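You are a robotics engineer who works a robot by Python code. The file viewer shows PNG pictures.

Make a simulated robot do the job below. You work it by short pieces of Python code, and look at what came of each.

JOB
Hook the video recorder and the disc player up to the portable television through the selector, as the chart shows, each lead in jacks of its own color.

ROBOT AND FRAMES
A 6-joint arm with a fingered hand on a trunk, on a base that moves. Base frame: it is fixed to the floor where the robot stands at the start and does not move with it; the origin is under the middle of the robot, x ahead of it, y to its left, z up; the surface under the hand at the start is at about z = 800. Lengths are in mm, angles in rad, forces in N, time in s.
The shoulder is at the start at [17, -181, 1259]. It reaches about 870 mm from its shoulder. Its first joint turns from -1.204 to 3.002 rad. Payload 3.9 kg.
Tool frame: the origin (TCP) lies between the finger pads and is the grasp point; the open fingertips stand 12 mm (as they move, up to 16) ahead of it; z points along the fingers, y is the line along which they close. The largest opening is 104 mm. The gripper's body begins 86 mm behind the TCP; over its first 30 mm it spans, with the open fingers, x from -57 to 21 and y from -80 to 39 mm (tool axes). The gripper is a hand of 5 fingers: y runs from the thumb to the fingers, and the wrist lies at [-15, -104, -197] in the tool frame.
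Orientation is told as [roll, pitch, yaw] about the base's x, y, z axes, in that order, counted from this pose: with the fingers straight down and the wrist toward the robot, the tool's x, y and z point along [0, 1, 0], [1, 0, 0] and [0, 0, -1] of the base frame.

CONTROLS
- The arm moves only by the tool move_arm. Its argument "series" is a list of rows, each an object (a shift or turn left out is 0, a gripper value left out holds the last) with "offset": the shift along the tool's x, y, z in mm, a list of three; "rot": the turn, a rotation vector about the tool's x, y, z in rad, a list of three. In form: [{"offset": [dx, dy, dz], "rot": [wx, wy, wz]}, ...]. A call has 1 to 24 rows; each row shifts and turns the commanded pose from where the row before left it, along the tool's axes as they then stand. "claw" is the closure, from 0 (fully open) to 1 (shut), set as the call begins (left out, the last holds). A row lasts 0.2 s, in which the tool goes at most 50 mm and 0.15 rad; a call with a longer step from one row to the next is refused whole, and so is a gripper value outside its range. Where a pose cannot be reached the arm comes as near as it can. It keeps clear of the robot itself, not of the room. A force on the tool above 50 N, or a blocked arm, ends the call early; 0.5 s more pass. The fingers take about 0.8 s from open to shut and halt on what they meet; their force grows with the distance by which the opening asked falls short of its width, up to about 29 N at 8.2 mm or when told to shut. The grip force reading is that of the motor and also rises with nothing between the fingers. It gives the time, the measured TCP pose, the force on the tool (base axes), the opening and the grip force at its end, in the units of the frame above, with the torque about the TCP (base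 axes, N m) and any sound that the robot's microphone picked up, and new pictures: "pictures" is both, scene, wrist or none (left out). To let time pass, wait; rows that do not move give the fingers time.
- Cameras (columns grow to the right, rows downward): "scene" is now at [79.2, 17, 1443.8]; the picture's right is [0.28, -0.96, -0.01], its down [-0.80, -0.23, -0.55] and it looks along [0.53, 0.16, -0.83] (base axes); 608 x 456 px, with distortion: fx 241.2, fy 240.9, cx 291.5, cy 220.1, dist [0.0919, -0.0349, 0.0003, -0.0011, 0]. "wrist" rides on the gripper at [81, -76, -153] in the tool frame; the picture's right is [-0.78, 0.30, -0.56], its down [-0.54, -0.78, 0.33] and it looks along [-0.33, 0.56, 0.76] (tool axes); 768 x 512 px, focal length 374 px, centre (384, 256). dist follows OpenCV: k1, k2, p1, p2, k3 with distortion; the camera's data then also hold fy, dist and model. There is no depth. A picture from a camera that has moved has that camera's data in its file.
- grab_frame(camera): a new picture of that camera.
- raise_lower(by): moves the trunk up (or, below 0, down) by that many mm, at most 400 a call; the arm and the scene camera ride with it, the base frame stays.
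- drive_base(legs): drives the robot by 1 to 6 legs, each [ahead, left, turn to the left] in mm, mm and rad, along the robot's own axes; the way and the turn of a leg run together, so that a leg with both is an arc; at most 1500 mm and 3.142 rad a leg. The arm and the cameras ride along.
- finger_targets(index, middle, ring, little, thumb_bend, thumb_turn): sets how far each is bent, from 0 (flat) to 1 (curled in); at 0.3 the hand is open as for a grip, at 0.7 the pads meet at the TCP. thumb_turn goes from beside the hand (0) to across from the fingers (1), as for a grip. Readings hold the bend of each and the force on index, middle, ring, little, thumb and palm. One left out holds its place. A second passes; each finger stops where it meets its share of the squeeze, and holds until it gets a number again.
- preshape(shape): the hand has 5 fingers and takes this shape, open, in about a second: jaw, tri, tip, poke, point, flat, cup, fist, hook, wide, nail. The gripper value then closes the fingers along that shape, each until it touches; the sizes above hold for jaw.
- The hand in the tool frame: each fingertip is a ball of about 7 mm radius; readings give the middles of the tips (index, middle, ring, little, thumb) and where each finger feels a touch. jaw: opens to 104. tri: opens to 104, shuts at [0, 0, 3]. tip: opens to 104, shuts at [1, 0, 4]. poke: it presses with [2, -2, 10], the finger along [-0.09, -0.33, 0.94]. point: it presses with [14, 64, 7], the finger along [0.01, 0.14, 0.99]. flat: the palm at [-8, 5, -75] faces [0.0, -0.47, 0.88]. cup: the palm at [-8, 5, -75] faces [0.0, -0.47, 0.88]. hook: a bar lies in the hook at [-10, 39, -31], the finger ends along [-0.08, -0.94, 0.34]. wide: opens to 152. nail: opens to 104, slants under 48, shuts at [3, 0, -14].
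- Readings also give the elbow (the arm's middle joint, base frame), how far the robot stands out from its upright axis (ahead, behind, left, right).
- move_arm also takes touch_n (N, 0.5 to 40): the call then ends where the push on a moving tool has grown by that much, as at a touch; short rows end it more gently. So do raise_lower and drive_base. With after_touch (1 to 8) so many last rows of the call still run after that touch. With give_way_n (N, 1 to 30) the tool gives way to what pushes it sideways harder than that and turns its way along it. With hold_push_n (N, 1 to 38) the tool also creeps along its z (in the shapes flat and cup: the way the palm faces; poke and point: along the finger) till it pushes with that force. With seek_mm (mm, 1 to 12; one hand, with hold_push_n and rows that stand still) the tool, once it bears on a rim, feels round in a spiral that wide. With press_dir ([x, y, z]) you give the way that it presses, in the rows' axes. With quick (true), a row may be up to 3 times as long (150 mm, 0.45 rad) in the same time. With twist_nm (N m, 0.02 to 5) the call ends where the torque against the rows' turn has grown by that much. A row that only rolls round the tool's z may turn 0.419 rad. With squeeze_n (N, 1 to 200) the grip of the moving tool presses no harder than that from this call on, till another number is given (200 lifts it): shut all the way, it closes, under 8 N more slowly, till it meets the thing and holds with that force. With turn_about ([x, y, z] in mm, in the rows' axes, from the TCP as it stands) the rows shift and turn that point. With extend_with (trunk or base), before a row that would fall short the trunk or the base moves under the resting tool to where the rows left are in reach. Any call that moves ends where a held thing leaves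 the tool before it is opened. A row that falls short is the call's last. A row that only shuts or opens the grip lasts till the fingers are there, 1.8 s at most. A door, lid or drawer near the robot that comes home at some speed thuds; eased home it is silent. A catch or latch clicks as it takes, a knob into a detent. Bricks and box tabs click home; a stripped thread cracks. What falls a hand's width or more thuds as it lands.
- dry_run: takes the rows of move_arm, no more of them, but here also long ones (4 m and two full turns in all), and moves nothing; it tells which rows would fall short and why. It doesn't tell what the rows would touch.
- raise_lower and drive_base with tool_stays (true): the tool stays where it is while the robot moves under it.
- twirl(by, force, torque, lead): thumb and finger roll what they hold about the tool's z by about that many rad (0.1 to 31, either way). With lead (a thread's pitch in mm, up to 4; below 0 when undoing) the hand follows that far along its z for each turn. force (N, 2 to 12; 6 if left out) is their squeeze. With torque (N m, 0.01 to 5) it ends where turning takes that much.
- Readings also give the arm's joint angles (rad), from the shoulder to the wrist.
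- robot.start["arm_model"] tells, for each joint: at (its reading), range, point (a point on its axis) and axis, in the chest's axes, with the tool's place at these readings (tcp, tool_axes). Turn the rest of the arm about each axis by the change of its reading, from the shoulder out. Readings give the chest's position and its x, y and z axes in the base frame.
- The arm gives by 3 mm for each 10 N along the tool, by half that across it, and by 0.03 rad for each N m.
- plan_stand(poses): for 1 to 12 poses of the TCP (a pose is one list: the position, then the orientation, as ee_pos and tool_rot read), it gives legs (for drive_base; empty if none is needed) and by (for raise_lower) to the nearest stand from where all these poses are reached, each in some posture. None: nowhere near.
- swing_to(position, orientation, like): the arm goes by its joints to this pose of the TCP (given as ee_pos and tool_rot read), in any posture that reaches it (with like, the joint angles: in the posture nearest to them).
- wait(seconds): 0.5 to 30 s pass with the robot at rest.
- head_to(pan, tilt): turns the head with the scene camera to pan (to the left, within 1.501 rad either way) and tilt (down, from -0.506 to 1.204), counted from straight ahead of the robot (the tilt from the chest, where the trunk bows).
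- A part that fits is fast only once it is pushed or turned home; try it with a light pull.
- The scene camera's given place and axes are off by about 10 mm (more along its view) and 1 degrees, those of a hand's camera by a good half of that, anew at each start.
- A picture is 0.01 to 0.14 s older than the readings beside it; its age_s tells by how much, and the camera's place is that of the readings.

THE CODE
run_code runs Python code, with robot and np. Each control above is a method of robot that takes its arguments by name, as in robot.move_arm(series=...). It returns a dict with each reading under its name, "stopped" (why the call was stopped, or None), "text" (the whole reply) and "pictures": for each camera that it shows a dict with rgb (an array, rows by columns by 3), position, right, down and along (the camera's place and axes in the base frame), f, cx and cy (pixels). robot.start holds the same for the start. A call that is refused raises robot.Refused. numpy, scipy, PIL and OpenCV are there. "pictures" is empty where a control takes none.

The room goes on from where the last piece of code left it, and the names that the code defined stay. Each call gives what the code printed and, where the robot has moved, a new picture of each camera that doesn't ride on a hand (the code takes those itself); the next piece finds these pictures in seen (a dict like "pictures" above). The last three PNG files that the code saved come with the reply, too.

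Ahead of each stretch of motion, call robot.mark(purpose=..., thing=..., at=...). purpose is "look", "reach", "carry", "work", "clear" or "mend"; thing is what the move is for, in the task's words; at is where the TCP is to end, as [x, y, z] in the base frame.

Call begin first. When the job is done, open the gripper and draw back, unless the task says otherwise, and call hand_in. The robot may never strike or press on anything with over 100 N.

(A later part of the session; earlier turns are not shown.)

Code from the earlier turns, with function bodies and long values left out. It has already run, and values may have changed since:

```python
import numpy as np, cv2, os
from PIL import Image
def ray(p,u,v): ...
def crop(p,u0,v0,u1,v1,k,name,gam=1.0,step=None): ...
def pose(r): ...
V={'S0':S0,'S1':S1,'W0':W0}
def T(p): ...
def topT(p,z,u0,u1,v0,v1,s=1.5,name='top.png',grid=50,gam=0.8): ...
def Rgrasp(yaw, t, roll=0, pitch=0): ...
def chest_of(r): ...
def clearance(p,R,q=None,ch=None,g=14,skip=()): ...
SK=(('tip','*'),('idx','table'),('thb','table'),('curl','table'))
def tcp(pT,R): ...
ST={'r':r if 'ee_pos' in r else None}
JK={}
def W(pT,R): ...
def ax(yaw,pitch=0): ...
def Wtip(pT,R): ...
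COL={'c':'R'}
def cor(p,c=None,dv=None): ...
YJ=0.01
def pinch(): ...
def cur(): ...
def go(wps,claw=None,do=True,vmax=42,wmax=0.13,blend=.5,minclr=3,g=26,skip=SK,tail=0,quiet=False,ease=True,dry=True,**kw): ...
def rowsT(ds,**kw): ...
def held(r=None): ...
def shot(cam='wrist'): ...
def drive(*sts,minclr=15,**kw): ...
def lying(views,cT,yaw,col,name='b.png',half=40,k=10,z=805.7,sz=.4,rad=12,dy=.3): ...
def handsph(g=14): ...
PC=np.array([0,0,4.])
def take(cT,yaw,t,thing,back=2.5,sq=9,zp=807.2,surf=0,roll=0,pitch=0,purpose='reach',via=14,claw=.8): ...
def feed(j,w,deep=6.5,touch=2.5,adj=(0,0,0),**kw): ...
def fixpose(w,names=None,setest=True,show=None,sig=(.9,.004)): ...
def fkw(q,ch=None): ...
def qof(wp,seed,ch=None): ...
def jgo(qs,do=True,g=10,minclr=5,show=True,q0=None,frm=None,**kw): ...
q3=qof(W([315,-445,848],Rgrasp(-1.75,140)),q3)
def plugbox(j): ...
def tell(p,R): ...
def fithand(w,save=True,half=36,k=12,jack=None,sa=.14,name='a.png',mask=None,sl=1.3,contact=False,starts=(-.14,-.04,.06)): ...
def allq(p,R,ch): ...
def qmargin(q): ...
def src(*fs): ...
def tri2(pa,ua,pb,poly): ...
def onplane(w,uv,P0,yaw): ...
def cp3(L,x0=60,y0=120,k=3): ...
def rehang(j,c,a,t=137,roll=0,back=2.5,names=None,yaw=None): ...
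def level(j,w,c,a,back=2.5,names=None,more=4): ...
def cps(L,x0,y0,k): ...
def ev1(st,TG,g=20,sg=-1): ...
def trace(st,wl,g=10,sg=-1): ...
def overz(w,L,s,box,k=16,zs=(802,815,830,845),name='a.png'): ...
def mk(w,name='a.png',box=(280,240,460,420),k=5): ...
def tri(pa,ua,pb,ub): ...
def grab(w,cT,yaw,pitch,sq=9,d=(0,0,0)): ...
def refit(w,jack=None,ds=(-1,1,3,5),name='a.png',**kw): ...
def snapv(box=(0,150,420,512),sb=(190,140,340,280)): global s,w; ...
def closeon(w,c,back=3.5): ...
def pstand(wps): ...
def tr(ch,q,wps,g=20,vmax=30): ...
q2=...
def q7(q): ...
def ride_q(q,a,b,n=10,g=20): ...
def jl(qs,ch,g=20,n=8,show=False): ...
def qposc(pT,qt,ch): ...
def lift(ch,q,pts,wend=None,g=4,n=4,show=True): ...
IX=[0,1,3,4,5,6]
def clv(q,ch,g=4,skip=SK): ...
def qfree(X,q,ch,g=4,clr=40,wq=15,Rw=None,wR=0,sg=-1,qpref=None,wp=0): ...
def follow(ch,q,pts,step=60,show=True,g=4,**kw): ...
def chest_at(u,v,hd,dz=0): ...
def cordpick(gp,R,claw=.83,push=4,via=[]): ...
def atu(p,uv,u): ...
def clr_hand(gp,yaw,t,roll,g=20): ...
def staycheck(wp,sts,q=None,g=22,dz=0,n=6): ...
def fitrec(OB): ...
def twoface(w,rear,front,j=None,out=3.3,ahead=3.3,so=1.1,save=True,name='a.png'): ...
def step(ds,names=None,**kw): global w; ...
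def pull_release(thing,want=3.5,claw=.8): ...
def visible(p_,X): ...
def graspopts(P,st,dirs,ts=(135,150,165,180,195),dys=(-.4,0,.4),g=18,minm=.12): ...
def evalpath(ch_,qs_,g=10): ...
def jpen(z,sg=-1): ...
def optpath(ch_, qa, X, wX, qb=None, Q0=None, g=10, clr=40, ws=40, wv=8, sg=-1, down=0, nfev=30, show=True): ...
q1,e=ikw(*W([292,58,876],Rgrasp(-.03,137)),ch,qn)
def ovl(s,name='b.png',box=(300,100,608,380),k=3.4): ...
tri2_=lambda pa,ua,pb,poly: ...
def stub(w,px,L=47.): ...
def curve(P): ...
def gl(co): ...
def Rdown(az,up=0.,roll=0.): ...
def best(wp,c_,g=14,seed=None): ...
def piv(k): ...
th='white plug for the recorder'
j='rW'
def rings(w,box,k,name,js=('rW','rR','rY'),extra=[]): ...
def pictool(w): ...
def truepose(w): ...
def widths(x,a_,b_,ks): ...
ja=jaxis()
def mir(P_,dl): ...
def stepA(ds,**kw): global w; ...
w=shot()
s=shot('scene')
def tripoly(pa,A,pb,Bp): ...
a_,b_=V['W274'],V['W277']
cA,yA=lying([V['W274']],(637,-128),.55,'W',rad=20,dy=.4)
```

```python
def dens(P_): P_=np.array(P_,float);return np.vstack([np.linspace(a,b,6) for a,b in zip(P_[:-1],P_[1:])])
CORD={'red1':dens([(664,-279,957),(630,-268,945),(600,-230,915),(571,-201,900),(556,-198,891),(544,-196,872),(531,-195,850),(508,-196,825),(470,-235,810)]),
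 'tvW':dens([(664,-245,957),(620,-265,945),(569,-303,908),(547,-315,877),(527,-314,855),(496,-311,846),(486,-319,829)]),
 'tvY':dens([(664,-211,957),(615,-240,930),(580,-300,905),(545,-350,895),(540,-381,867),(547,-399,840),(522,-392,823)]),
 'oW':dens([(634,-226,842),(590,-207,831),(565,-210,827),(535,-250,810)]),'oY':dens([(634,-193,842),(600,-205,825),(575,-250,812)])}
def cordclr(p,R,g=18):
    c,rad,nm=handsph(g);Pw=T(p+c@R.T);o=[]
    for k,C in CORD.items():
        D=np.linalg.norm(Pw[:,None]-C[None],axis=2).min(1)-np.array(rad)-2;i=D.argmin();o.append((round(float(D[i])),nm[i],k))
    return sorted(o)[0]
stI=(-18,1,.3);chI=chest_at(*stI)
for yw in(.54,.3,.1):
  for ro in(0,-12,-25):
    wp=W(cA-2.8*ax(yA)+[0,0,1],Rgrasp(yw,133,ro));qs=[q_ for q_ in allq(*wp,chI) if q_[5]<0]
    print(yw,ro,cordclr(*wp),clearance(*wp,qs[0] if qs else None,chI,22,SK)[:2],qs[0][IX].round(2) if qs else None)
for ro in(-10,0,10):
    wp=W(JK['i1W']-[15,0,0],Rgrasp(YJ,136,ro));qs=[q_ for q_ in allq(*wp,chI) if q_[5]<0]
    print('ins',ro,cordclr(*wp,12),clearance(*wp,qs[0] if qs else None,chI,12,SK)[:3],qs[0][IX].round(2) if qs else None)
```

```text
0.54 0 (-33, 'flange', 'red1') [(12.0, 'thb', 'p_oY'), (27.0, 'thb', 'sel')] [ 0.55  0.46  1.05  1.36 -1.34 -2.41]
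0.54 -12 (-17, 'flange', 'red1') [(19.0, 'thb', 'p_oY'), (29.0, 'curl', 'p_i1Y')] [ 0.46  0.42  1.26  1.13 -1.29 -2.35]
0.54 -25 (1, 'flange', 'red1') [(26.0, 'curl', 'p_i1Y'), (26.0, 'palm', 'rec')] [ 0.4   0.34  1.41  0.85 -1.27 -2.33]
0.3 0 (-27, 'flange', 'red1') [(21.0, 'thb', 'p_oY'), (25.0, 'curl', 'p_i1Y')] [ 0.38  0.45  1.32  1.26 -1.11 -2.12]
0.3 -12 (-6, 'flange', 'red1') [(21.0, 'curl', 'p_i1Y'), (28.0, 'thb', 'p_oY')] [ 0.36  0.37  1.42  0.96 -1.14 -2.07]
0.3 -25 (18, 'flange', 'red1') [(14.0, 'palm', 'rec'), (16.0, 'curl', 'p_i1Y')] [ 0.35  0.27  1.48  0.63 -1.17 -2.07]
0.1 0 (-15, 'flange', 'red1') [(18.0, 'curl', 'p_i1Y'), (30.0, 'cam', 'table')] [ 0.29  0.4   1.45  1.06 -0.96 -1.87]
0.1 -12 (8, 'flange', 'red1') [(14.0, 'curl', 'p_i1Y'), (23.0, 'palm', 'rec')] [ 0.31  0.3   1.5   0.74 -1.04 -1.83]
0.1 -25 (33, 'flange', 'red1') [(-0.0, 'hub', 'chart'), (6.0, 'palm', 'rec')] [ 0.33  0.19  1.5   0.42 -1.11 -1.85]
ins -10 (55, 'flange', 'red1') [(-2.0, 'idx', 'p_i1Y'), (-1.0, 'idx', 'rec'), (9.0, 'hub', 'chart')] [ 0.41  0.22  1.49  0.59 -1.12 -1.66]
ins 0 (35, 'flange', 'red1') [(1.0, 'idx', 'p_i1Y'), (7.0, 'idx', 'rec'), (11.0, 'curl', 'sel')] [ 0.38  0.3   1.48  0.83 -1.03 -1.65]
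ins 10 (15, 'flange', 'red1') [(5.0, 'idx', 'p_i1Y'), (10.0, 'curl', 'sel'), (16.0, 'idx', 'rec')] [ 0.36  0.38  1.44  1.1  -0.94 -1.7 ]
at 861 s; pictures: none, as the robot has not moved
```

```python
for st_ in[(-18,1,.3),(-18,60,.3),(0,40,.45),(20,100,.3)]:
    c_=chest_at(*st_);print(st_)
    for nm,wp,g_ in [('pick',W(cA-2.8*ax(yA)+[0,0,1],Rgrasp(.54,42,0)),22)]+[('ins%d'%ro,W(JK['i1W']-[15,0,0],Rgrasp(YJ,43,ro)),12) for ro in(25,40,55)]:
        qs=[q_ for q_ in allq(*wp,c_) if q_[5]<0]
        print('  ',nm,cordclr(*wp,g_),clearance(*wp,qs[0] if qs else None,c_,g_,SK)[:3],qs[0][IX].round(2) if qs else None)
c,rad,nm=handsph(18);print([(n,tuple(x.round(0).tolist()),r_) for n,x,r_ in zip(nm,c,rad.tolist() if hasattr(rad,'tolist') else rad) if n in('flange','cam','wrist','brk')])
```

```text
(-18, 1, 0.3)
   pick (7, 'palm', 'oW') [(-32.0, 'hub', 'rec'), (-25.0, 'fore', 'chart'), (14.0, 'curl', 'p_oY')] [ 0.25  0.03  1.34 -0.63 -0.84  1.84]
   ins25 (51, 'idx', 'oY') [(-38.0, 'wrist', 'chart'), (14.0, 'elbow', 'rec'), (15.0, 'thb', 'p_i1Y')] [ 0.46 -0.06  1.27 -0.54 -1.25  2.33]
   ins40 (38, 'idx', 'oY') [(-38.0, 'fore', 'chart'), (16.0, 'idx', 'sel'), (20.0, 'thb', 'p_i1Y')] [ 0.42  0.03  1.39 -0.22 -1.26  2.35]
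   ins55 (27, 'idx', 'oY') [(-3.0, 'hub', 'chart'), (16.0, 'idx', 'sel'), (23.0, 'idx', 'p_oY')] [ 0.38  0.13  1.46  0.11 -1.22  2.41]
(-18, 60, 0.3)
   pick (7, 'palm', 'oW') [(-30.0, 'hub', 'rec'), (-27.0, 'fore', 'chart'), (14.0, 'curl', 'p_oY')] [ 0.2   0.16  1.39 -0.48 -0.82  1.82]
   ins25 (51, 'idx', 'oY') [(-38.0, 'wrist', 'chart'), (7.0, 'elbow', 'rec'), (15.0, 'thb', 'p_i1Y')] [ 0.41  0.07  1.35 -0.41 -1.26  2.29]
   ins40 (38, 'idx', 'oY') [(-37.0, 'fore', 'chart'), (16.0, 'idx', 'sel'), (20.0, 'thb', 'p_i1Y')] [ 0.37  0.17  1.44 -0.07 -1.26  2.33]
   ins55 (27, 'idx', 'oY') [(-3.0, 'hub', 'chart'), (16.0, 'idx', 'sel'), (23.0, 'idx', 'p_oY')] [ 0.33  0.29  1.49  0.27 -1.2   2.4 ]
(0, 40, 0.45)
   pick (7, 'palm', 'oW') [(-27.0, 'hub', 'rec'), (-18.0, 'fore', 'chart'), (14.0, 'curl', 'p_oY')] [ 0.02  0.29  1.55 -0.47 -0.92  2.01]
   ins25 (51, 'idx', 'oY') [(-38.0, 'wrist', 'chart'), (13.0, 'elbow', 'rec'), (15.0, 'thb', 'p_i1Y')] [ 0.25  0.2   1.55 -0.33 -1.36  2.41]
   ins40 (38, 'idx', 'oY') [(-31.0, 'fore', 'chart'), (16.0, 'idx', 'sel'), (20.0, 'thb', 'p_i1Y')] [ 0.18  0.33  1.64 -0.   -1.32  2.52]
   ins55 (27, 'idx', 'oY') [(-13.0, 'hub', 'chart'), (16.0, 'idx', 'sel'), (23.0, 'idx', 'p_oY')] [ 0.11  0.47  1.69  0.32 -1.18  2.64]
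(20, 100, 0.3)
   pick (7, 'palm', 'oW') [(-31.0, 'hub', 'rec'), (-25.0, 'fore', 'chart'), (14.0, 'curl', 'p_oY')] [ 0.04  0.26  1.55 -0.39 -0.84  1.84]
   ins25 (51, 'idx', 'oY') [(-38.0, 'wrist', 'chart'), (-3.0, 'elbow', 'rec'), (15.0, 'thb', 'p_i1Y')] [ 0.26  0.16  1.55 -0.31 -1.31  2.27]
   ins40 (38, 'idx', 'oY') [(-37.0, 'fore', 'chart'), (16.0, 'idx', 'sel'), (20.0, 'thb', 'p_i1Y')] [ 0.22  0.28  1.63  0.03 -1.29  2.36]
   ins55 (27, 'idx', 'oY') [(-6.0, 'hub', 'chart'), (16.0, 'idx', 'sel'), (23.0, 'idx', 'p_oY')] [ 0.17  0.42  1.66  0.38 -1.2   2.46]
[('flange', (-15.0, -55.0, -132.0), 36.0), ('flange', (-15.0, -71.0, -153.0), 36.0), ('wrist', (-15.0, -85.0, -172.0), 42.0), ('wrist', (-15.0, -101.0, -194.0), 42.0), ('wrist', (-15.0, -118.0, -215.0), 42.0), ('wrist', (-15.0, -134.0, -237.0), 42.0), ('cam', (94.0, -87.0, -156.0), 17.0), ('cam', (76.0, -79.0, -170.0), 17.0), ('cam', (70.0, -85.0, -165.0), 12.0), ('cam', (48.0, -80.0, -160.0), 12.0), ('cam', (25.0, -75.0, -155.0), 12.0)]
at 861 s; pictures: none, as the robot has not moved
```

```python
ST['est']=pose(ST['r']);p1,R1=cur();ch=chest_of(ST['r']);qa=qof((p1,R1),ST['r']['joint angles'])
wpI=W((455,-235,955),Rgrasp(.3,140,-6));qI=qof(wpI,[.1,.4,2.0,.9,-1.2,-1.7],chI);print(qI.round(2),tell(*fkw(qI,ch)))
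q1=qof(W(pinch()+[-12,-3,24],R1),qa);q2=qof(W(pinch()+[-34,-8,62],R1),qa)
q3=q2+(qI-q2)*.5
ps=jgo([q1,q2,q3,qI],do=False,g=22,vmax=34,wmax=.145,jmax=.3,blend=.5)
```

```text
Traceback (most recent call last):
  File "code561", line 2, in <module>
    wpI=W((455,-235,955),Rgrasp(.3,140,-6));qI=qof(wpI,[.1,.4,2.0,.9,-1.2,-1.7],chI);print(qI.round(2),tell(*fkw(qI,ch)))
                                               ~~~^^^^^^^^^^^^^^^^^^^^^^^^^^^^^^^^^^
  File "code134", line 6, in qof
    q,e=ikw(*wp,ch or chest_of(ST['r']),s,it=150);assert e<1.5,('ik',e);return q
                                                         ^^^^^
AssertionError: ('ik', np.float64(83.41885175572307))
at 861 s; pictures: none, as the robot has not moved
```

```python
for P_,yw,t_,ro in[((455,-235,955),.3,140,-6),((470,-215,950),.3,150,-15),((500,-200,940),.35,150,-15),((560,-160,890),.45,140,-10),((637,-121,835),.5,134,-6)]:
    wp=W(P_,Rgrasp(yw,t_,ro));print(P_,[(q_[IX].round(2),round(qmargin(q_),2)) for q_ in allq(*wp,chI) if q_[5]<0],cordclr(*wp))
```

```text
(455, -235, 955) [] (116, 'tip', 'red1')
(470, -215, 950) [] (97, 'tip', 'red1')
(500, -200, 940) [(array([-0.  ,  1.06,  2.13,  1.32, -1.24, -1.37]), np.float64(0.38))] (67, 'tip', 'red1')
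(560, -160, 890) [(array([ 0.18,  0.71,  1.83,  1.26, -1.31, -1.81]), np.float64(0.68))] (13, 'thb', 'red1')
(637, -121, 835) [(array([ 0.47,  0.47,  1.31,  1.23, -1.33, -2.23]), np.float64(0.63))] (3, 'flange', 'red1')
at 861 s; pictures: none, as the robot has not moved
```

```python
def ridemin(q,a,sts,g=22,n=10):
    out=[]
    for st in sts:
        for k in np.linspace(0,1,n):
            s_=np.array(a)+(np.array(st)-a)*k;c_=chest_at(*s_);p,R=fkw(q,c_);out.append(clearance(p,R,q,c_,g)[0])
        a=st
    return min(out)
for P_,yw,t_,ro in[((500,-200,945),.35,150,-15),((495,-230,955),.3,155,-20),((480,-240,955),.3,160,-25),((480,-250,950),.2,160,-25)]:
    wp=W(P_,Rgrasp(yw,t_,ro));qs=[q_ for q_ in allq(*wp,chI) if q_[5]<0]
    if qs: print(P_,qs[0][IX].round(2),ridemin(qs[0],(-224,272,.31),[stI]),cordclr(*wp))
```

```text
(500, -200, 945) [-0.    1.08  2.14  1.33 -1.23 -1.36] (14.0, 'tip', 'chart') (71, 'tip', 'red1')
(495, -230, 955) [ 0.01  1.14  2.15  1.3  -1.31 -1.25] (34.0, 'curl', 'chart') (81, 'tip', 'red1')
(480, -240, 955) [ 0.05  1.06  2.19  1.21 -1.52 -1.19] (43.0, 'curl', 'chart') (94, 'tip', 'red1')
(480, -250, 950) [ 0.01  1.1   2.19  1.18 -1.46 -1.09] (42.0, 'curl', 'chart') (93, 'tip', 'red1')
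at 861 s; pictures: none, as the robot has not moved
```

```python
qI=q7([.02,1.0,2.17,1.15,-1.42,-1.3]);print(ridemin(qI,(-224,272,.31),[stI]),tell(*fkw(qI,chI)),tell(*fkw(qI,ch)))
q1=qof(W(pinch()+[-12,-3,24],R1),qa);q2=qof(W(pinch()+[-32,-8,60],R1),qa)
q3=q2+(qI-q2)*.5
ps=jgo([q1,q2,qI],do=False,g=22,vmax=34,wmax=.145,jmax=.3,blend=.5)
```

```text
(29.0, 'curl', 'chart') [ 494.   -225.    940.      0.32  -23.    -55.  ] [283.    53.   941.     0.33 -23.   -55.  ]
rows 32 [(12.0, 'idx', 'p_rW', 0), (20.0, 'thb', 'p_rY', 0), (23.0, 'curl', 'rec', 12)]
   [289.    25.   878.     2.98 -20.     1.  ] [-0.03  0.23  2.   -0.37 -1.63  2.36]
   [285.    32.   887.    -3.09 -15.    -4.  ] [-0.03  0.29  2.06 -0.26 -1.66  2.11]
   [285.    41.   886.    -2.86 -12.   -10.  ] [-0.03  0.35  2.08 -0.16 -1.65  1.86]
   [282.    47.   885.    -2.62  -9.   -16.  ] [-0.03  0.4   2.09 -0.06 -1.64  1.61]
   [278.    51.   885.    -2.38  -8.   -22.  ] [-0.03  0.45  2.1   0.05 -1.62  1.36]
   [274.    53.   886.    -2.13  -7.   -28.  ] [-0.02  0.5   2.11  0.15 -1.6   1.12]
   [270.    52.   888.    -1.87  -7.   -33.  ] [-0.02  0.55  2.12  0.25 -1.59  0.87]
   [267.    50.   890.    -1.61  -8.   -38.  ] [-0.01  0.61  2.12  0.35 -1.57  0.62]
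   [265.    46.   894.    -1.36  -9.   -42.  ] [-0.01  0.66  2.13  0.46 -1.55  0.37]
   [265.   43.  899.   -1.1 -11.  -46. ] [-0.    0.71  2.14  0.56 -1.53  0.12]
   [267.    40.   905.    -0.84 -13.   -49.  ] [-0.    0.76  2.14  0.67 -1.51 -0.13]
   [270.    38.   911.    -0.58 -15.   -52.  ] [ 0.    0.81  2.15  0.77 -1.49 -0.38]
   [274.    39.   919.    -0.32 -17.   -53.  ] [ 0.01  0.86  2.15  0.88 -1.47 -0.64]
   [278.    42.   927.    -0.06 -19.   -55.  ] [ 0.01  0.92  2.16  0.98 -1.45 -0.9 ]
   [282.   48.  936.    0.2 -22.  -55. ] [ 0.02  0.97  2.17  1.09 -1.43 -1.16]
   [283.    53.   941.     0.33 -23.   -55.  ] [ 0.02  1.    2.17  1.15 -1.42 -1.3 ]
every row is in reach
at 861 s; pictures: scene
```

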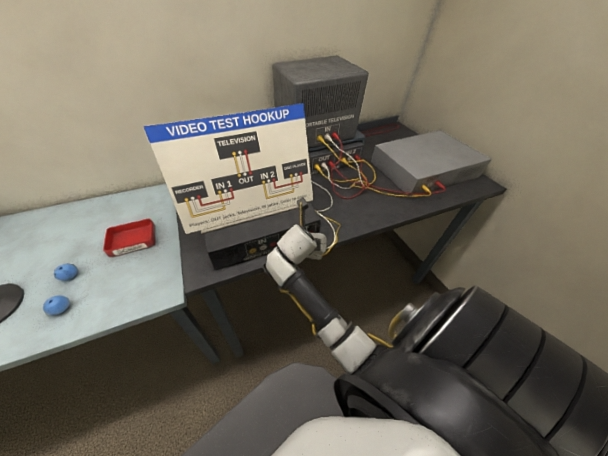

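```python
q2=qof(W(pinch()+[-40,-10,85],R1),qa)
robot.mark(purpose='clear',thing=th,at=fkw(qI,ch)[0].tolist())
r=jgo([q1,q2,qI],g=22,vmax=36,wmax=.148,jmax=.3,blend=.5,show=False)
th='white plug for IN 1'
robot.mark(purpose='reach',thing=th,at=tcp([637,-121,807],Rgrasp(.5,133)).tolist())
r=drive(stI,minclr=15);ST['est']=pose(r)
w=shot();s=shot('scene');Image.fromarray(w['rgb']).save('a.png')
```

```text
rows 31 [(13.0, 'idx', 'p_rW', 0), (21.0, 'thb', 'p_rY', 0), (26.0, 'thb', 'rec', 0)]
t 867.7 | pinch [281.   52.7 940.5] F [-0.1 -0.5  0.6] gap 20.9 grip 0.0 ff [0.0, 0.0, 0.1, 0.0, 0.0, 0.0] q [ 0.    1.03  2.2   1.15 -1.4  -1.28]
   >> stops so far: 2
ride (33.0, 'tip', 'rec')
t 870.5 | pinch [ 485.2 -229.8  939. ] F [0.7 1.2 0.7] gap 20.9 grip 0.1 ff [0.0, 0.1, 0.0, 0.0, 0.0, 0.1] q [ 0.    1.02  2.19  1.15 -1.4  -1.28]
   >> stops so far: 2
   base [-20.  -3.] 0.296
at 871 s; pictures: scene, a.png
```

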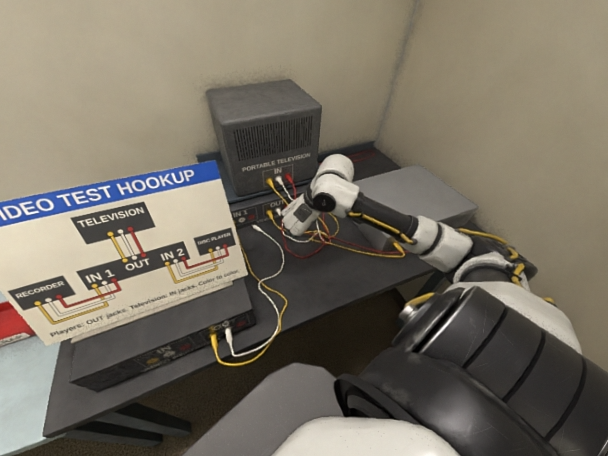

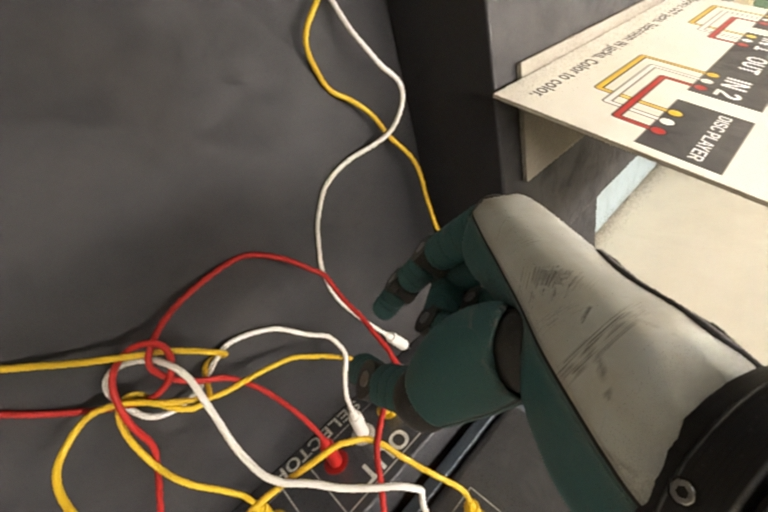

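```python
COL.update(c='W',ring=False)
cA,yA=lying([w],(640,-120),.55,'W',rad=20,dy=.4)
for yw,ro in((yA,-6),(yA-.1,-6),(yA-.2,-6)):
    print(round(yw,2),[cordclr(*W(cA-2.8*ax(yA)+[0,0,h],Rgrasp(yw,t_,ro))) for h,t_ in((25,134),(1,133))])
via=[W((560,-150,905),Rgrasp(.35,142,-18)),W((615,-128,858),Rgrasp(yA-.12,136,-12))]
wpH=W(cA-2.8*ax(yA)+[0,0,22],Rgrasp(yA-.08,134,-8))
ps=go(via+[wpH],do=False,vmax=24,g=22);print([cordclr(*x)[0] for x in ps])
```

```text
lying [ 650.6 -133.6  805.8] yaw 0.496 pitch -0.016 n [52]
0.5 [(-7, 'flange', 'red1'), (-31, 'flange', 'red1')]
0.4 [(-4, 'flange', 'red1'), (-28, 'flange', 'red1')]
0.3 [(-1, 'flange', 'red1'), (-25, 'flange', 'red1')]
rows 12 ik err 0.0 jump 0.14 q end [ 0.49  0.44  0.    1.27  1.14 -1.26 -2.21] [(11.0, 'thb', 'p_oY', 11), (21.0, 'thb', 'sel', 11), (35.0, 'curl', 'p_i1Y', 11), (45.0, 'curl', 'rec', 8)]
every row is in reach
[70, 56, 42, 28, 22, 27, 30, 24, 19, 8, 3, -5]
at 871 s; pictures: scene, b.png
```

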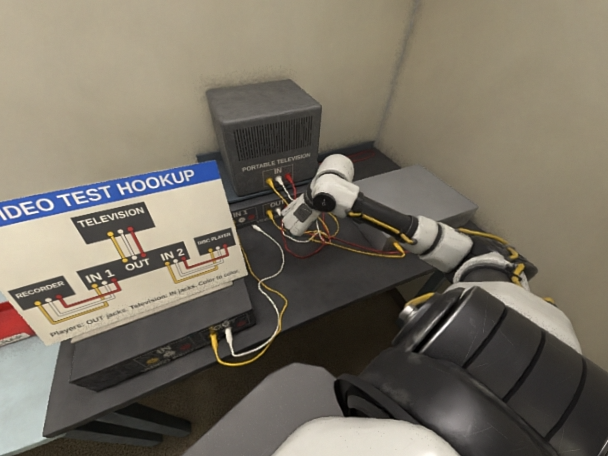

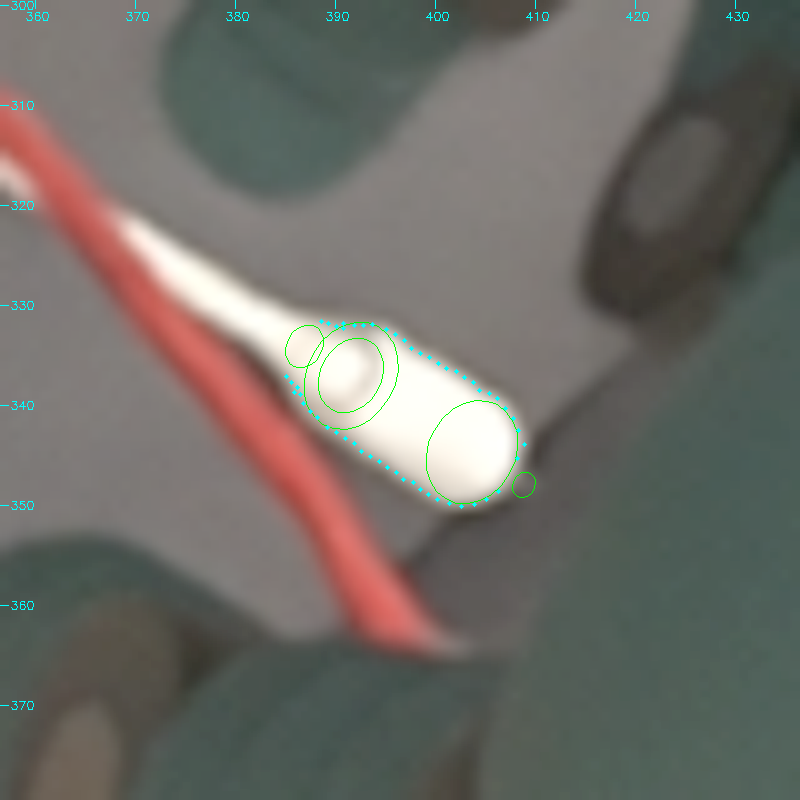

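```python
wpH=W((638,-130,838),Rgrasp(.42,134,-10))
r=go(via+[wpH],vmax=24,g=22,claw=.8,tail=1)
w=shot();fixpose(w,names=['i1W','i1R','i1Y','oY'],sig=(2.5,.005),setest=False);Image.fromarray(w['rgb']).save('a.png')
cA,yA=lying([w],(645,-127),.52,'W',rad=15,dy=.3)
```

```text
rows 11 ik err 0.0 jump 0.12 q end [ 0.44  0.44  0.    1.38  1.09 -1.28 -2.14] [(25.0, 'thb', 'p_oY', 10), (31.0, 'thb', 'sel', 10), (36.0, 'curl', 'p_i1Y', 10), (44.0, 'curl', 'rec', 8)]
t 873.8 | pinch [ 637.5 -129.5  838.1] F [ 0.1 -0.2 -0.2] gap 20.9 grip 0.0 ff [0.0, 0.0, 0.0, 0.1, 0.0, 0.1] q [ 0.43  0.44  1.41  1.07 -1.28 -2.12]
   >> stops so far: 2
fixpose {'i1W': 15, 'i1Y': 7, 'oY': 14} med 1.0 tcp shift [-1.7 -1.3 -0.4] vs est [-1.7 -1.3 -0.4]
lying [ 649.3 -134.8  806.2] yaw 0.507 pitch 0.046 n [50]
at 874 s; pictures: scene, a.png, b.png
```

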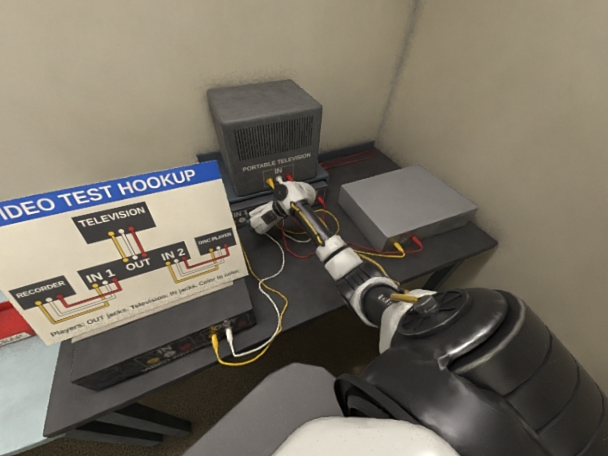

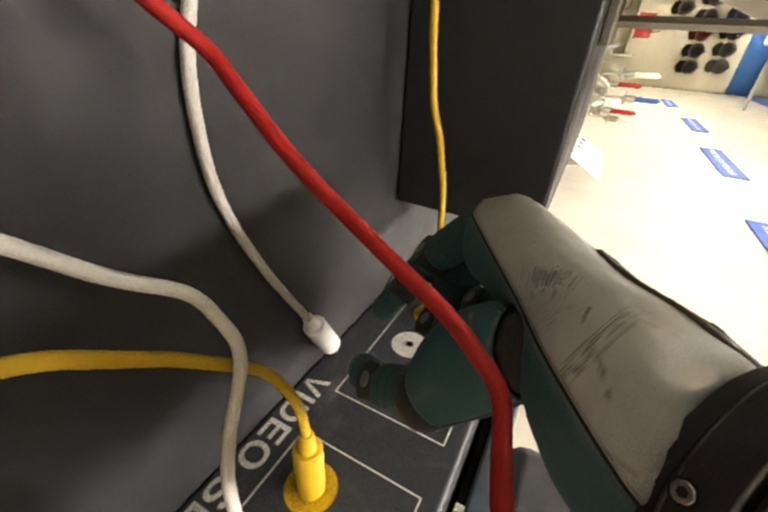

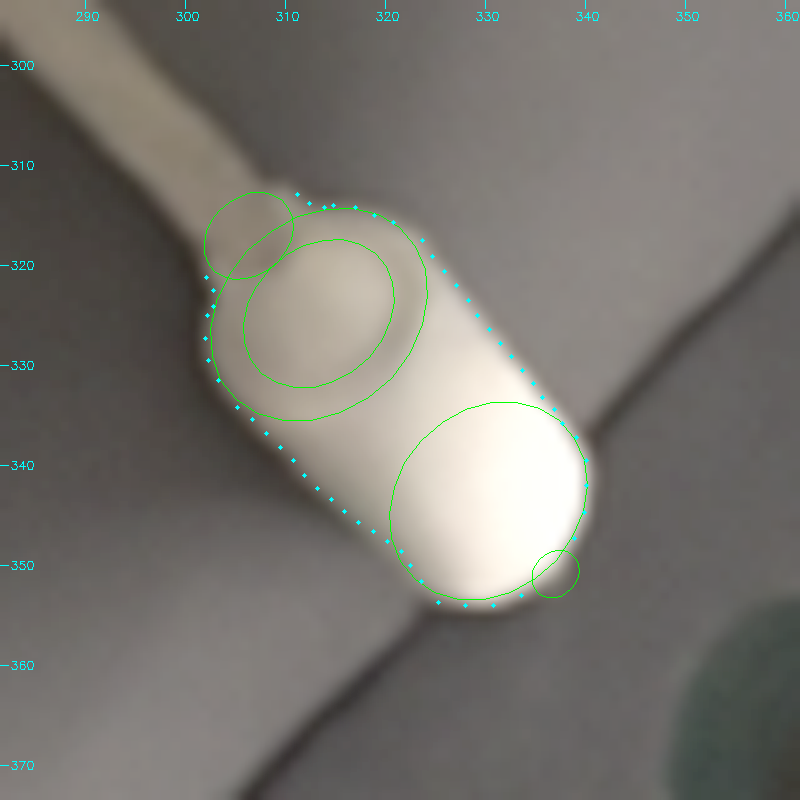

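```python
pp,RR_=truepose(w);off=T(pp-cur()[0]);print(off)
for yw,ro in((.5,0),(.45,-3),(.4,-3)):
    wp=W(cA-2.8*ax(yA)+[0,0,1],Rgrasp(yw,132.5,ro));q_=qof(wp,ST['r']['joint angles']);print(yw,ro,clearance(*wp,q_,chest_of(ST['r']),22,SK)[:4],cordclr(*wp))
```

```text
[-1.72  -1.266 -0.364]
0.5 0 [(-5.0, 'thb', 'p_oY'), (20.0, 'thb', 'sel'), (21.0, 'thb', 'p_oW'), (29.0, 'cam', 'table')] (-34, 'flange', 'red1')
0.45 -3 [(-1.0, 'thb', 'p_oY'), (21.0, 'thb', 'sel'), (27.0, 'thb', 'p_oW'), (33.0, 'cam', 'table')] (-34, 'flange', 'red1')
0.4 -3 [(1.0, 'thb', 'p_oY'), (22.0, 'thb', 'sel'), (30.0, 'thb', 'p_oW'), (33.0, 'cam', 'table')] (-31, 'flange', 'red1')
at 874 s; pictures: none, as the robot has not moved
```

```python
cc=cA-off*[1,1,0]
r=take(cc,.41,132.5,th,back=2.8,zp=807.3,via=12,roll=-4)
w=shot();crop(w,300,270,460,400,7,'a.png',.8,step=10);print(r['fingertips'][0],r['fingertips'][4])
```

```text
t 875.0 | pinch [ 649.6 -135.5  809.5] F [-0.6  0.1  2.5] gap 20.5 grip 0.0 ff [1.9, 0.2, 0.0, 0.0, 0.0, 0.0] q [ 0.5   0.45  1.17  1.26 -1.22 -2.3 ]
   >> touch: [[3.1, 19.3, 11.7], -, -, -, -]
   >> stops so far: 2
t 877.0 | pinch [ 648.7 -135.6  808.8] F [-0.  2.  4.] gap 6.0 grip 9.5 ff [9.7, 0.0, 0.0, 0.0, 8.1, 0.0] q [ 0.5   0.45  1.16  1.26 -1.22 -2.3 ]
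   >> touch: [[2.4, 7.6, 5.9], -, -, -, [1.3, -4.0, 4.7]]
   >> stops so far: 2
hand [ 0.7 -0.6  8.4] [-0.68  0.    0.74] (3.5, 2.8)
[1.3, 12.0, 4.0] [0.3, -9.7, 3.3]
at 877 s; pictures: scene, a.png
```

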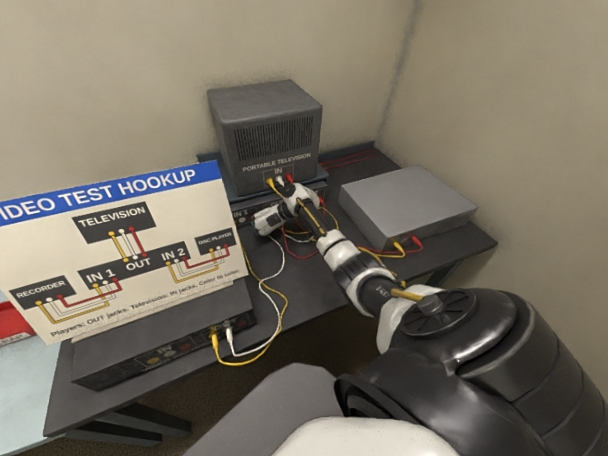

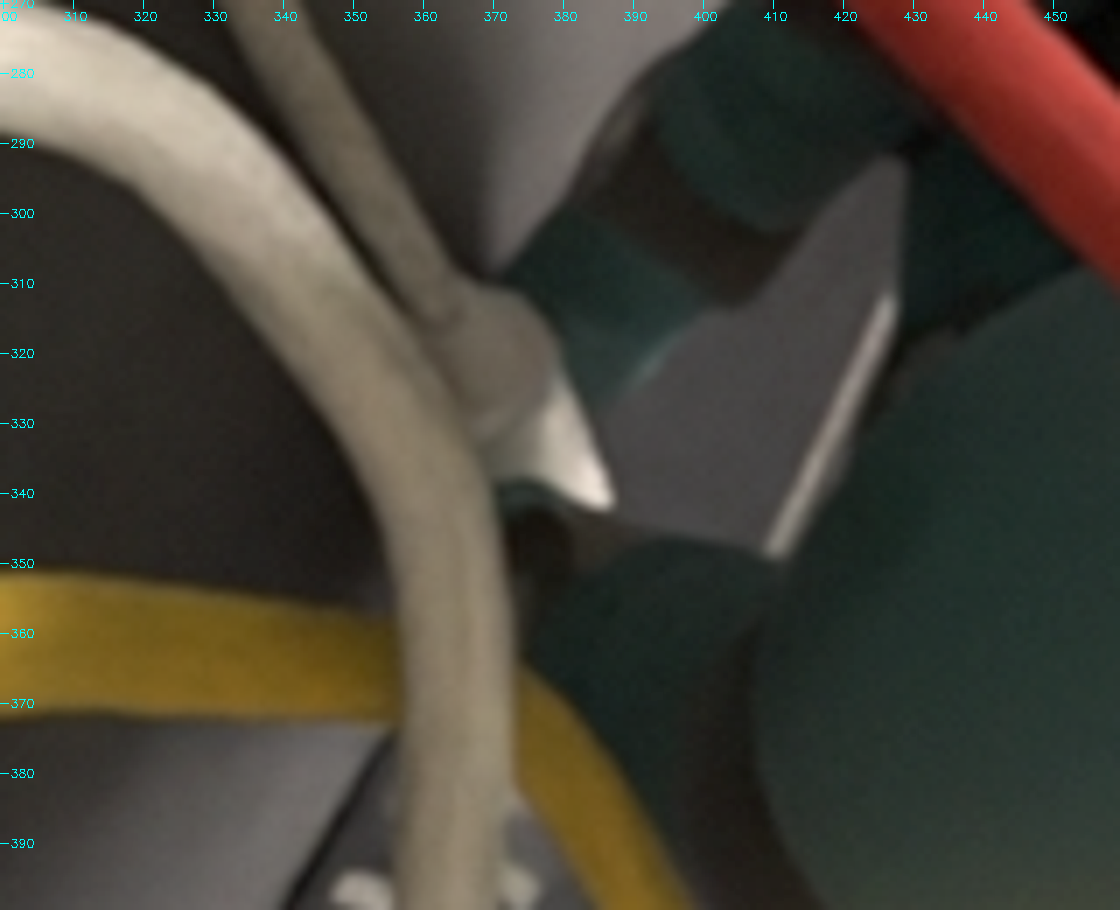

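```python
j='i1W';RB_=Rgrasp(YJ,136,5)
robot.mark(purpose='carry',thing=th,at=tcp(JK[j]-[36,0,0],RB_).tolist())
r=rowsT([[-.5,0,2],[-1.5,0,3],[-3,0.5,4],[-3,1,5],[-2,1,5]])
w=shot();crop(w,300,270,460,400,7,'b.png',.8,step=10);print(r['fingertips'][0],r['fingertips'][4],held())
if held(): im=fithand(w,name='a.png',starts=(-.14,-.04,.06))
```

```text
t 878.4 | pinch [ 638.4 -133.3  824.9] F [-0.2 -0.1  0.5] gap 8.1 grip 3.6 ff [3.6, 0.0, 0.1, 0.1, 3.9, 0.1] q [ 0.44  0.47  1.3   1.25 -1.23 -2.2 ]
   >> touch: [[2.1, 7.0, 5.1], -, -, -, [2.1, -5.0, 4.4]]
   >> stops so far: 2
[1.3, 12.0, 4.0] [-0.3, -11.3, 3.2] True
   starts [(np.float64(20.5), [25.1, 13.1, -3.6]), (np.float64(20.7), [25.1, 12.9, -3.5]), (np.float64(20.5), [25.2, 13.0, -3.5])]
in hand c [1.  0.4 8.8] a [-0.693  0.065  0.718] out,ahead (4.1, 2.8) | yaw,pitch [27.5  1.2] n [16, 0, 2, 3, 0]
at 878 s; pictures: scene, b.png, a.png
```

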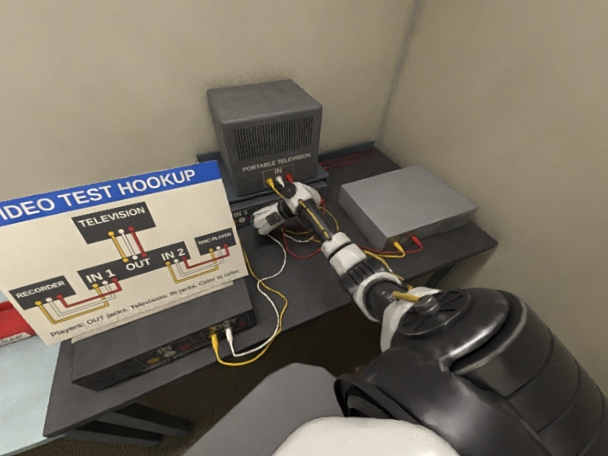

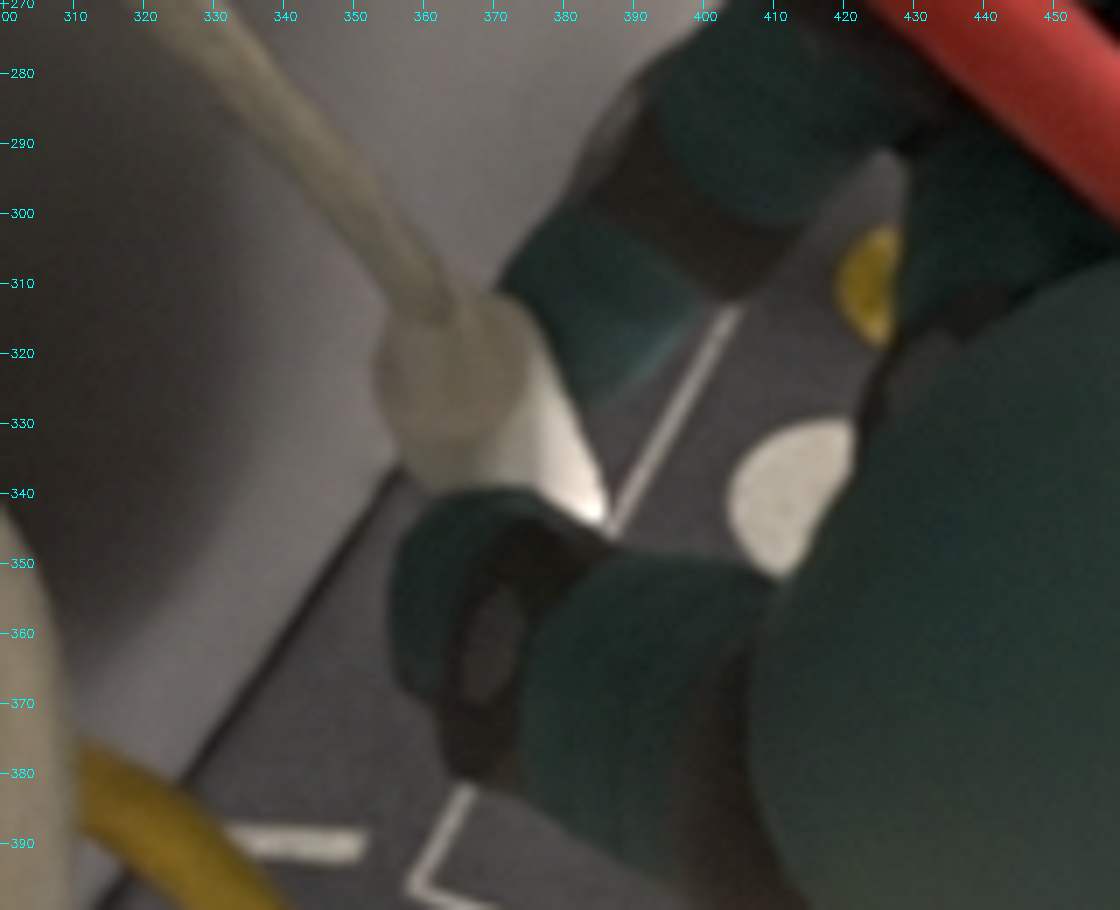

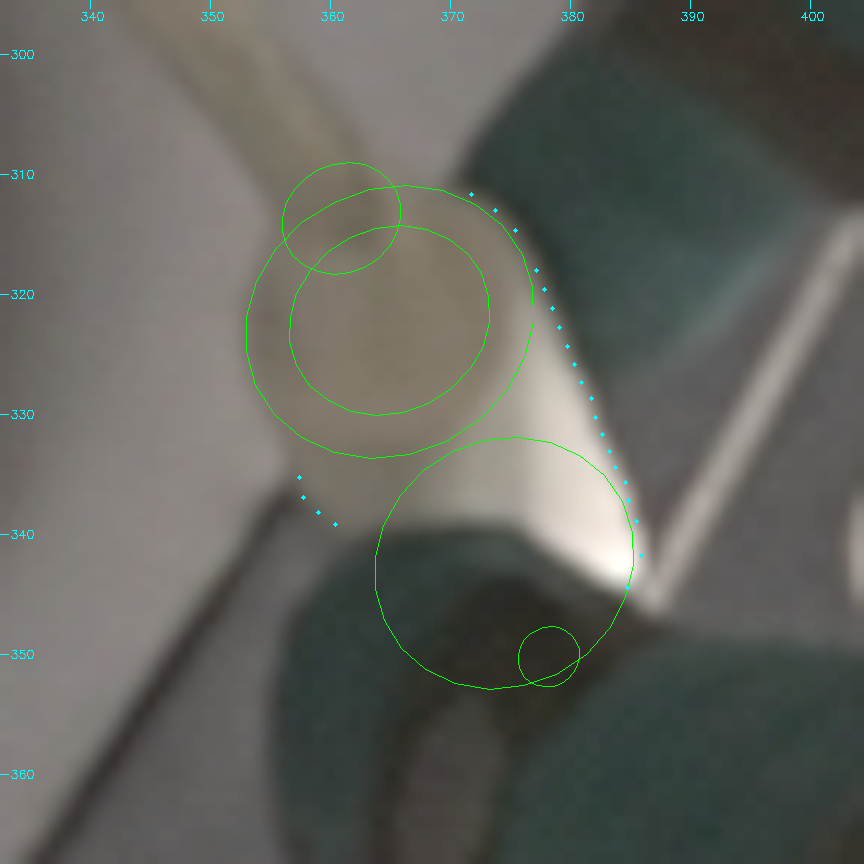

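```python
RB_=Rgrasp(YJ-.035,134,6)
wpJ=Wtip(JK[j]-9*ja-off*[1,1,0],RB_)
r=go([W((633,-116,840),Rgrasp(.2,133.5,0)),wpJ],vmax=12,wmax=.07,g=12,tail=1,minclr=0)
w=shot();fixpose(w,names=['i1W','i1R','i1Y','oY','oW'],sig=(2,.005),setest=False);print(held());COL['ring']=True
im=fithand(w,jack=j,name='a.png');Image.fromarray(w['rgb']).save('b.png')
```

```text
rows 9 ik err 0.0 jump 0.09 q end [ 0.29  0.33  0.    1.57  0.92 -0.93 -1.62] [(7.0, 'idx', 'p_i1Y', 8), (11.0, 'idx', 'rec', 8), (19.0, 'thb', 'p_oY', 0), (32.0, 'curl', 'sel', 0)]
t 880.6 | pinch [638.6 -92.8 846.6] F [ 1.1  0.1 -0.9] gap 8.1 grip 3.5 ff [3.6, 0.0, 0.0, 0.1, 3.8, 0.0] q [ 0.29  0.33  1.58  0.91 -0.93 -1.61]
   >> touch: [[2.0, 7.5, 4.8], -, -, -, [2.2, -5.1, 3.7]]
   >> stops so far: 2
fixpose {'i1R': 16, 'i1Y': 5} med 0.26 tcp shift [0.4 0.4 0.4] vs est [0.7 0.3 0.6]
True
   starts [(np.float64(28.4), [-5.7, 0.1, 2.5]), (np.float64(28.5), [-5.7, 0.2, 2.4]), (np.float64(29.0), [-5.7, 0.1, 2.4])]
in hand c [1.1 0.3 9.1] a [-0.736  0.019  0.677] out,ahead (4.5, 2.7) | yaw,pitch [-0.6  3.6] n [19, 3, 3, 7, 3] ('tip-jack', array([-5.7,  0.1,  2.4]))
at 881 s; pictures: scene, a.png, b.png
```

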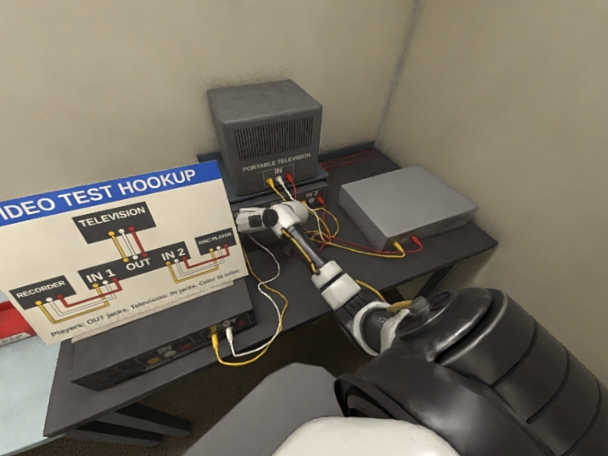

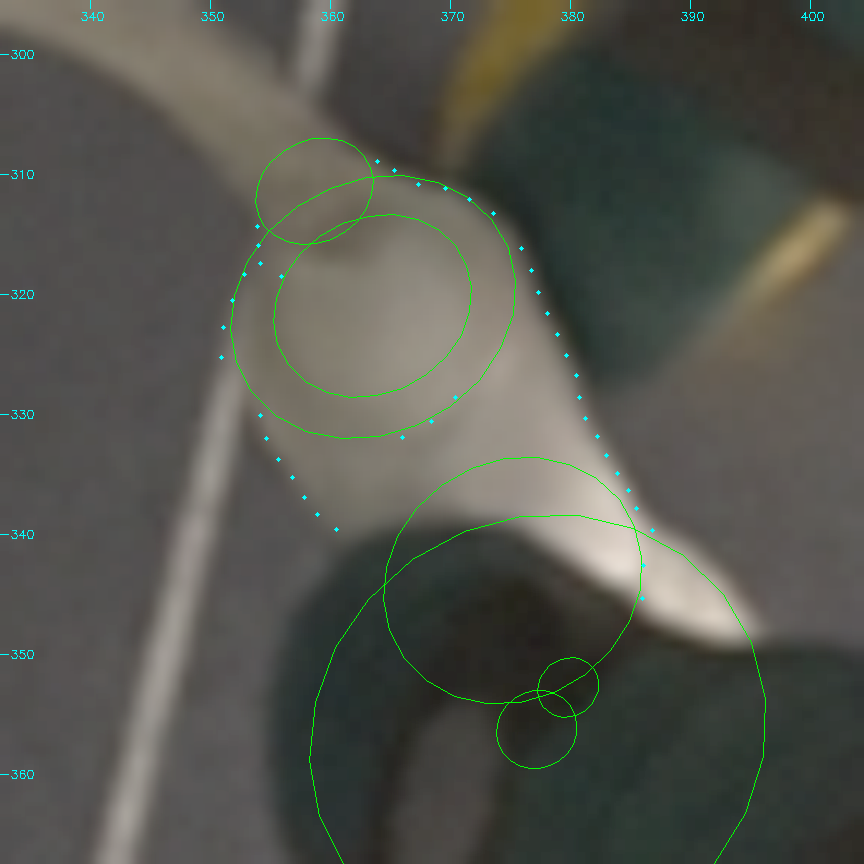

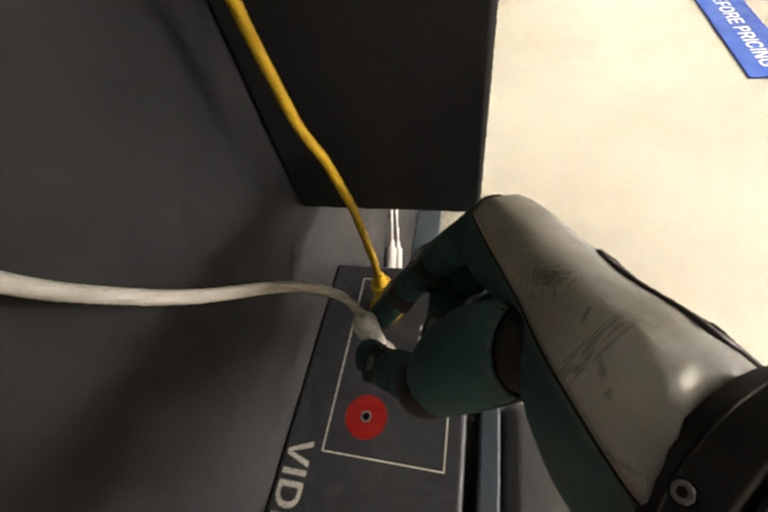

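```python
robot.mark(purpose='work',thing=th+', feed into the jack',at=tcp(JK[j]-15*ja,RB_).tolist())
r=feed(j,w,adj=(0,0,.3),deep=7,touch=3.0)
if r['stopped']: ST['est']=pose(r)
w=shot();fixpose(w,names=['i1W','i1R','i1Y','oY','oW'],sig=(2,.005),setest=False);print(held(),r['fingertips'][0],r['fingertips'][4]);pp,RR_=truepose(w);print('d',(JK[j]-T(pp+RR_@PC)).round(1))
im=fithand(w,jack=j,name='a.png',save=False)
```

```text
t 882.2 | pinch [647.7 -93.1 844.3] F [-1.9  0.3 -0.6] gap 8.4 grip 5.6 ff [4.2, 0.0, 0.0, 0.0, 4.2, 0.0] q [ 0.33  0.32  1.52  0.93 -0.93 -1.64]
   >> touch: [[2.0, 7.1, 7.1], -, -, -, [1.4, -5.3, 3.6]]
   >> stops so far: 2
fixpose {'i1W': 4, 'i1R': 15, 'i1Y': 5} med 0.42 tcp shift [ 2.8  0.6 -0.6] vs est [-0.4  0.4 -0.7]
True [0.9, 11.6, 3.9] [-0.3, -11.3, 3.2]
d [22.4  0.4 -1.8]
   starts [(np.float64(21.8), [5.9, -6.3, 5.0]), (np.float64(25.0), [5.6, 2.1, -1.1]), (np.float64(24.5), [5.9, 1.4, -0.8])]
in hand c [1.3 0.4 9. ] a [-0.721  0.092  0.687] out,ahead (4.5, 2.5) | yaw,pitch [3.7 3.1] n [19, 0, 4, 6, 3] ('tip-jack', array([ 5.6,  2.1, -1.1]))
at 882 s; pictures: scene, a.png
```

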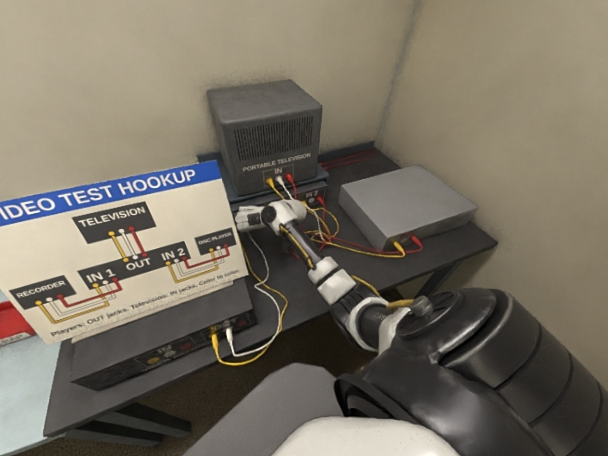

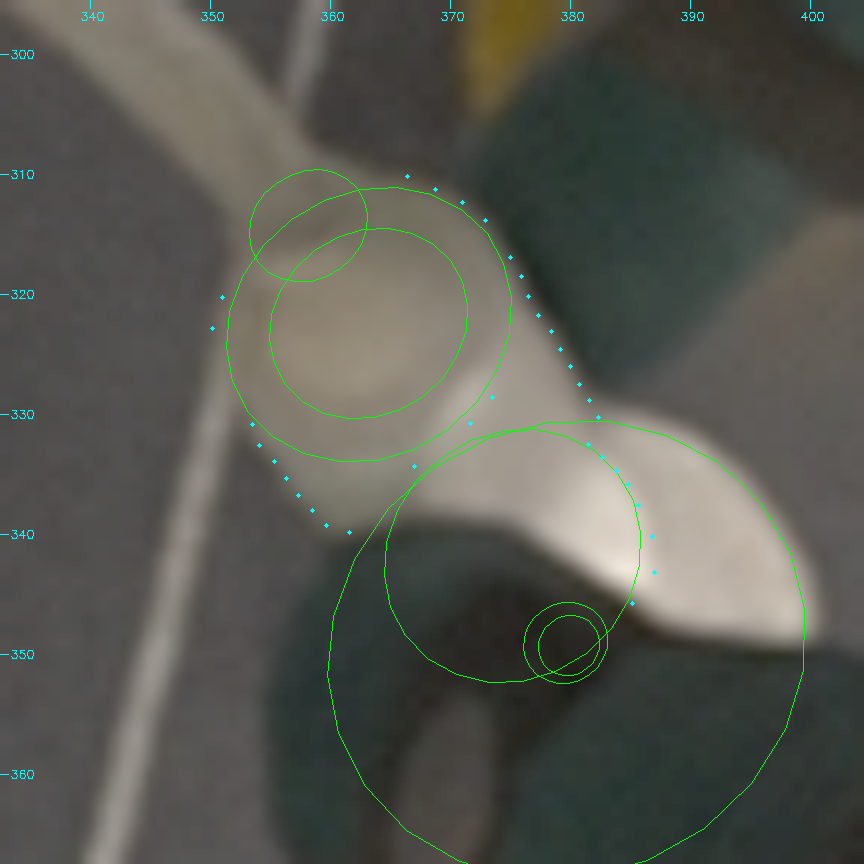

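```python
NM=['i1W','i1R','i1Y','oY','oW']
def stepB(ds,**kw):
    global w
    r=rowsT(ds+[[0,0,0]]*2,**kw);print('   mean',T(r['mean force']).round(1) if r.get('mean force') else None,r['fingertips'][0],r['fingertips'][4])
    if r['stopped']: ST['est']=pose(r)
    w=shot();fixpose(w,names=NM,sig=(2,.005),setest=False);pp,RR_=truepose(w);print('   d',(JK[j]-T(pp+RR_@PC)).round(1));crop(w,335,290,415,370,12,'a.png',.8,step=5);return r
robot.mark(purpose='work',thing=th+', press home',at=tcp(JK[j]-14*ja,RB_).tolist())
r=stepB([[1.8,0,0],[1.2,0,0]],claw=1.0,squeeze_n=10)
```

```text
t 883.1 | pinch [651.9 -93.4 845.1] F [-3.2 -0.2  0.1] gap 7.3 grip 10.4 ff [9.4, 0.1, 0.1, 0.1, 9.8, 0.1] q [ 0.34  0.32  1.51  0.93 -0.93 -1.65]
   >> touch: [[2.5, 6.8, 5.5], -, -, -, [1.4, -5.0, 3.9]]
   >> stops so far: 2
   mean [-4.   0.3  0.3] [0.9, 11.6, 3.9] [1.6, -9.8, 3.0]
fixpose {'i1W': 5, 'i1R': 15, 'i1Y': 5} med 0.26 tcp shift [ 0.4  0.9 -0.6] vs est [-1.6  0.3  0.1]
   d [20.6  0.4 -2.6]
at 883 s; pictures: scene, a.png
```

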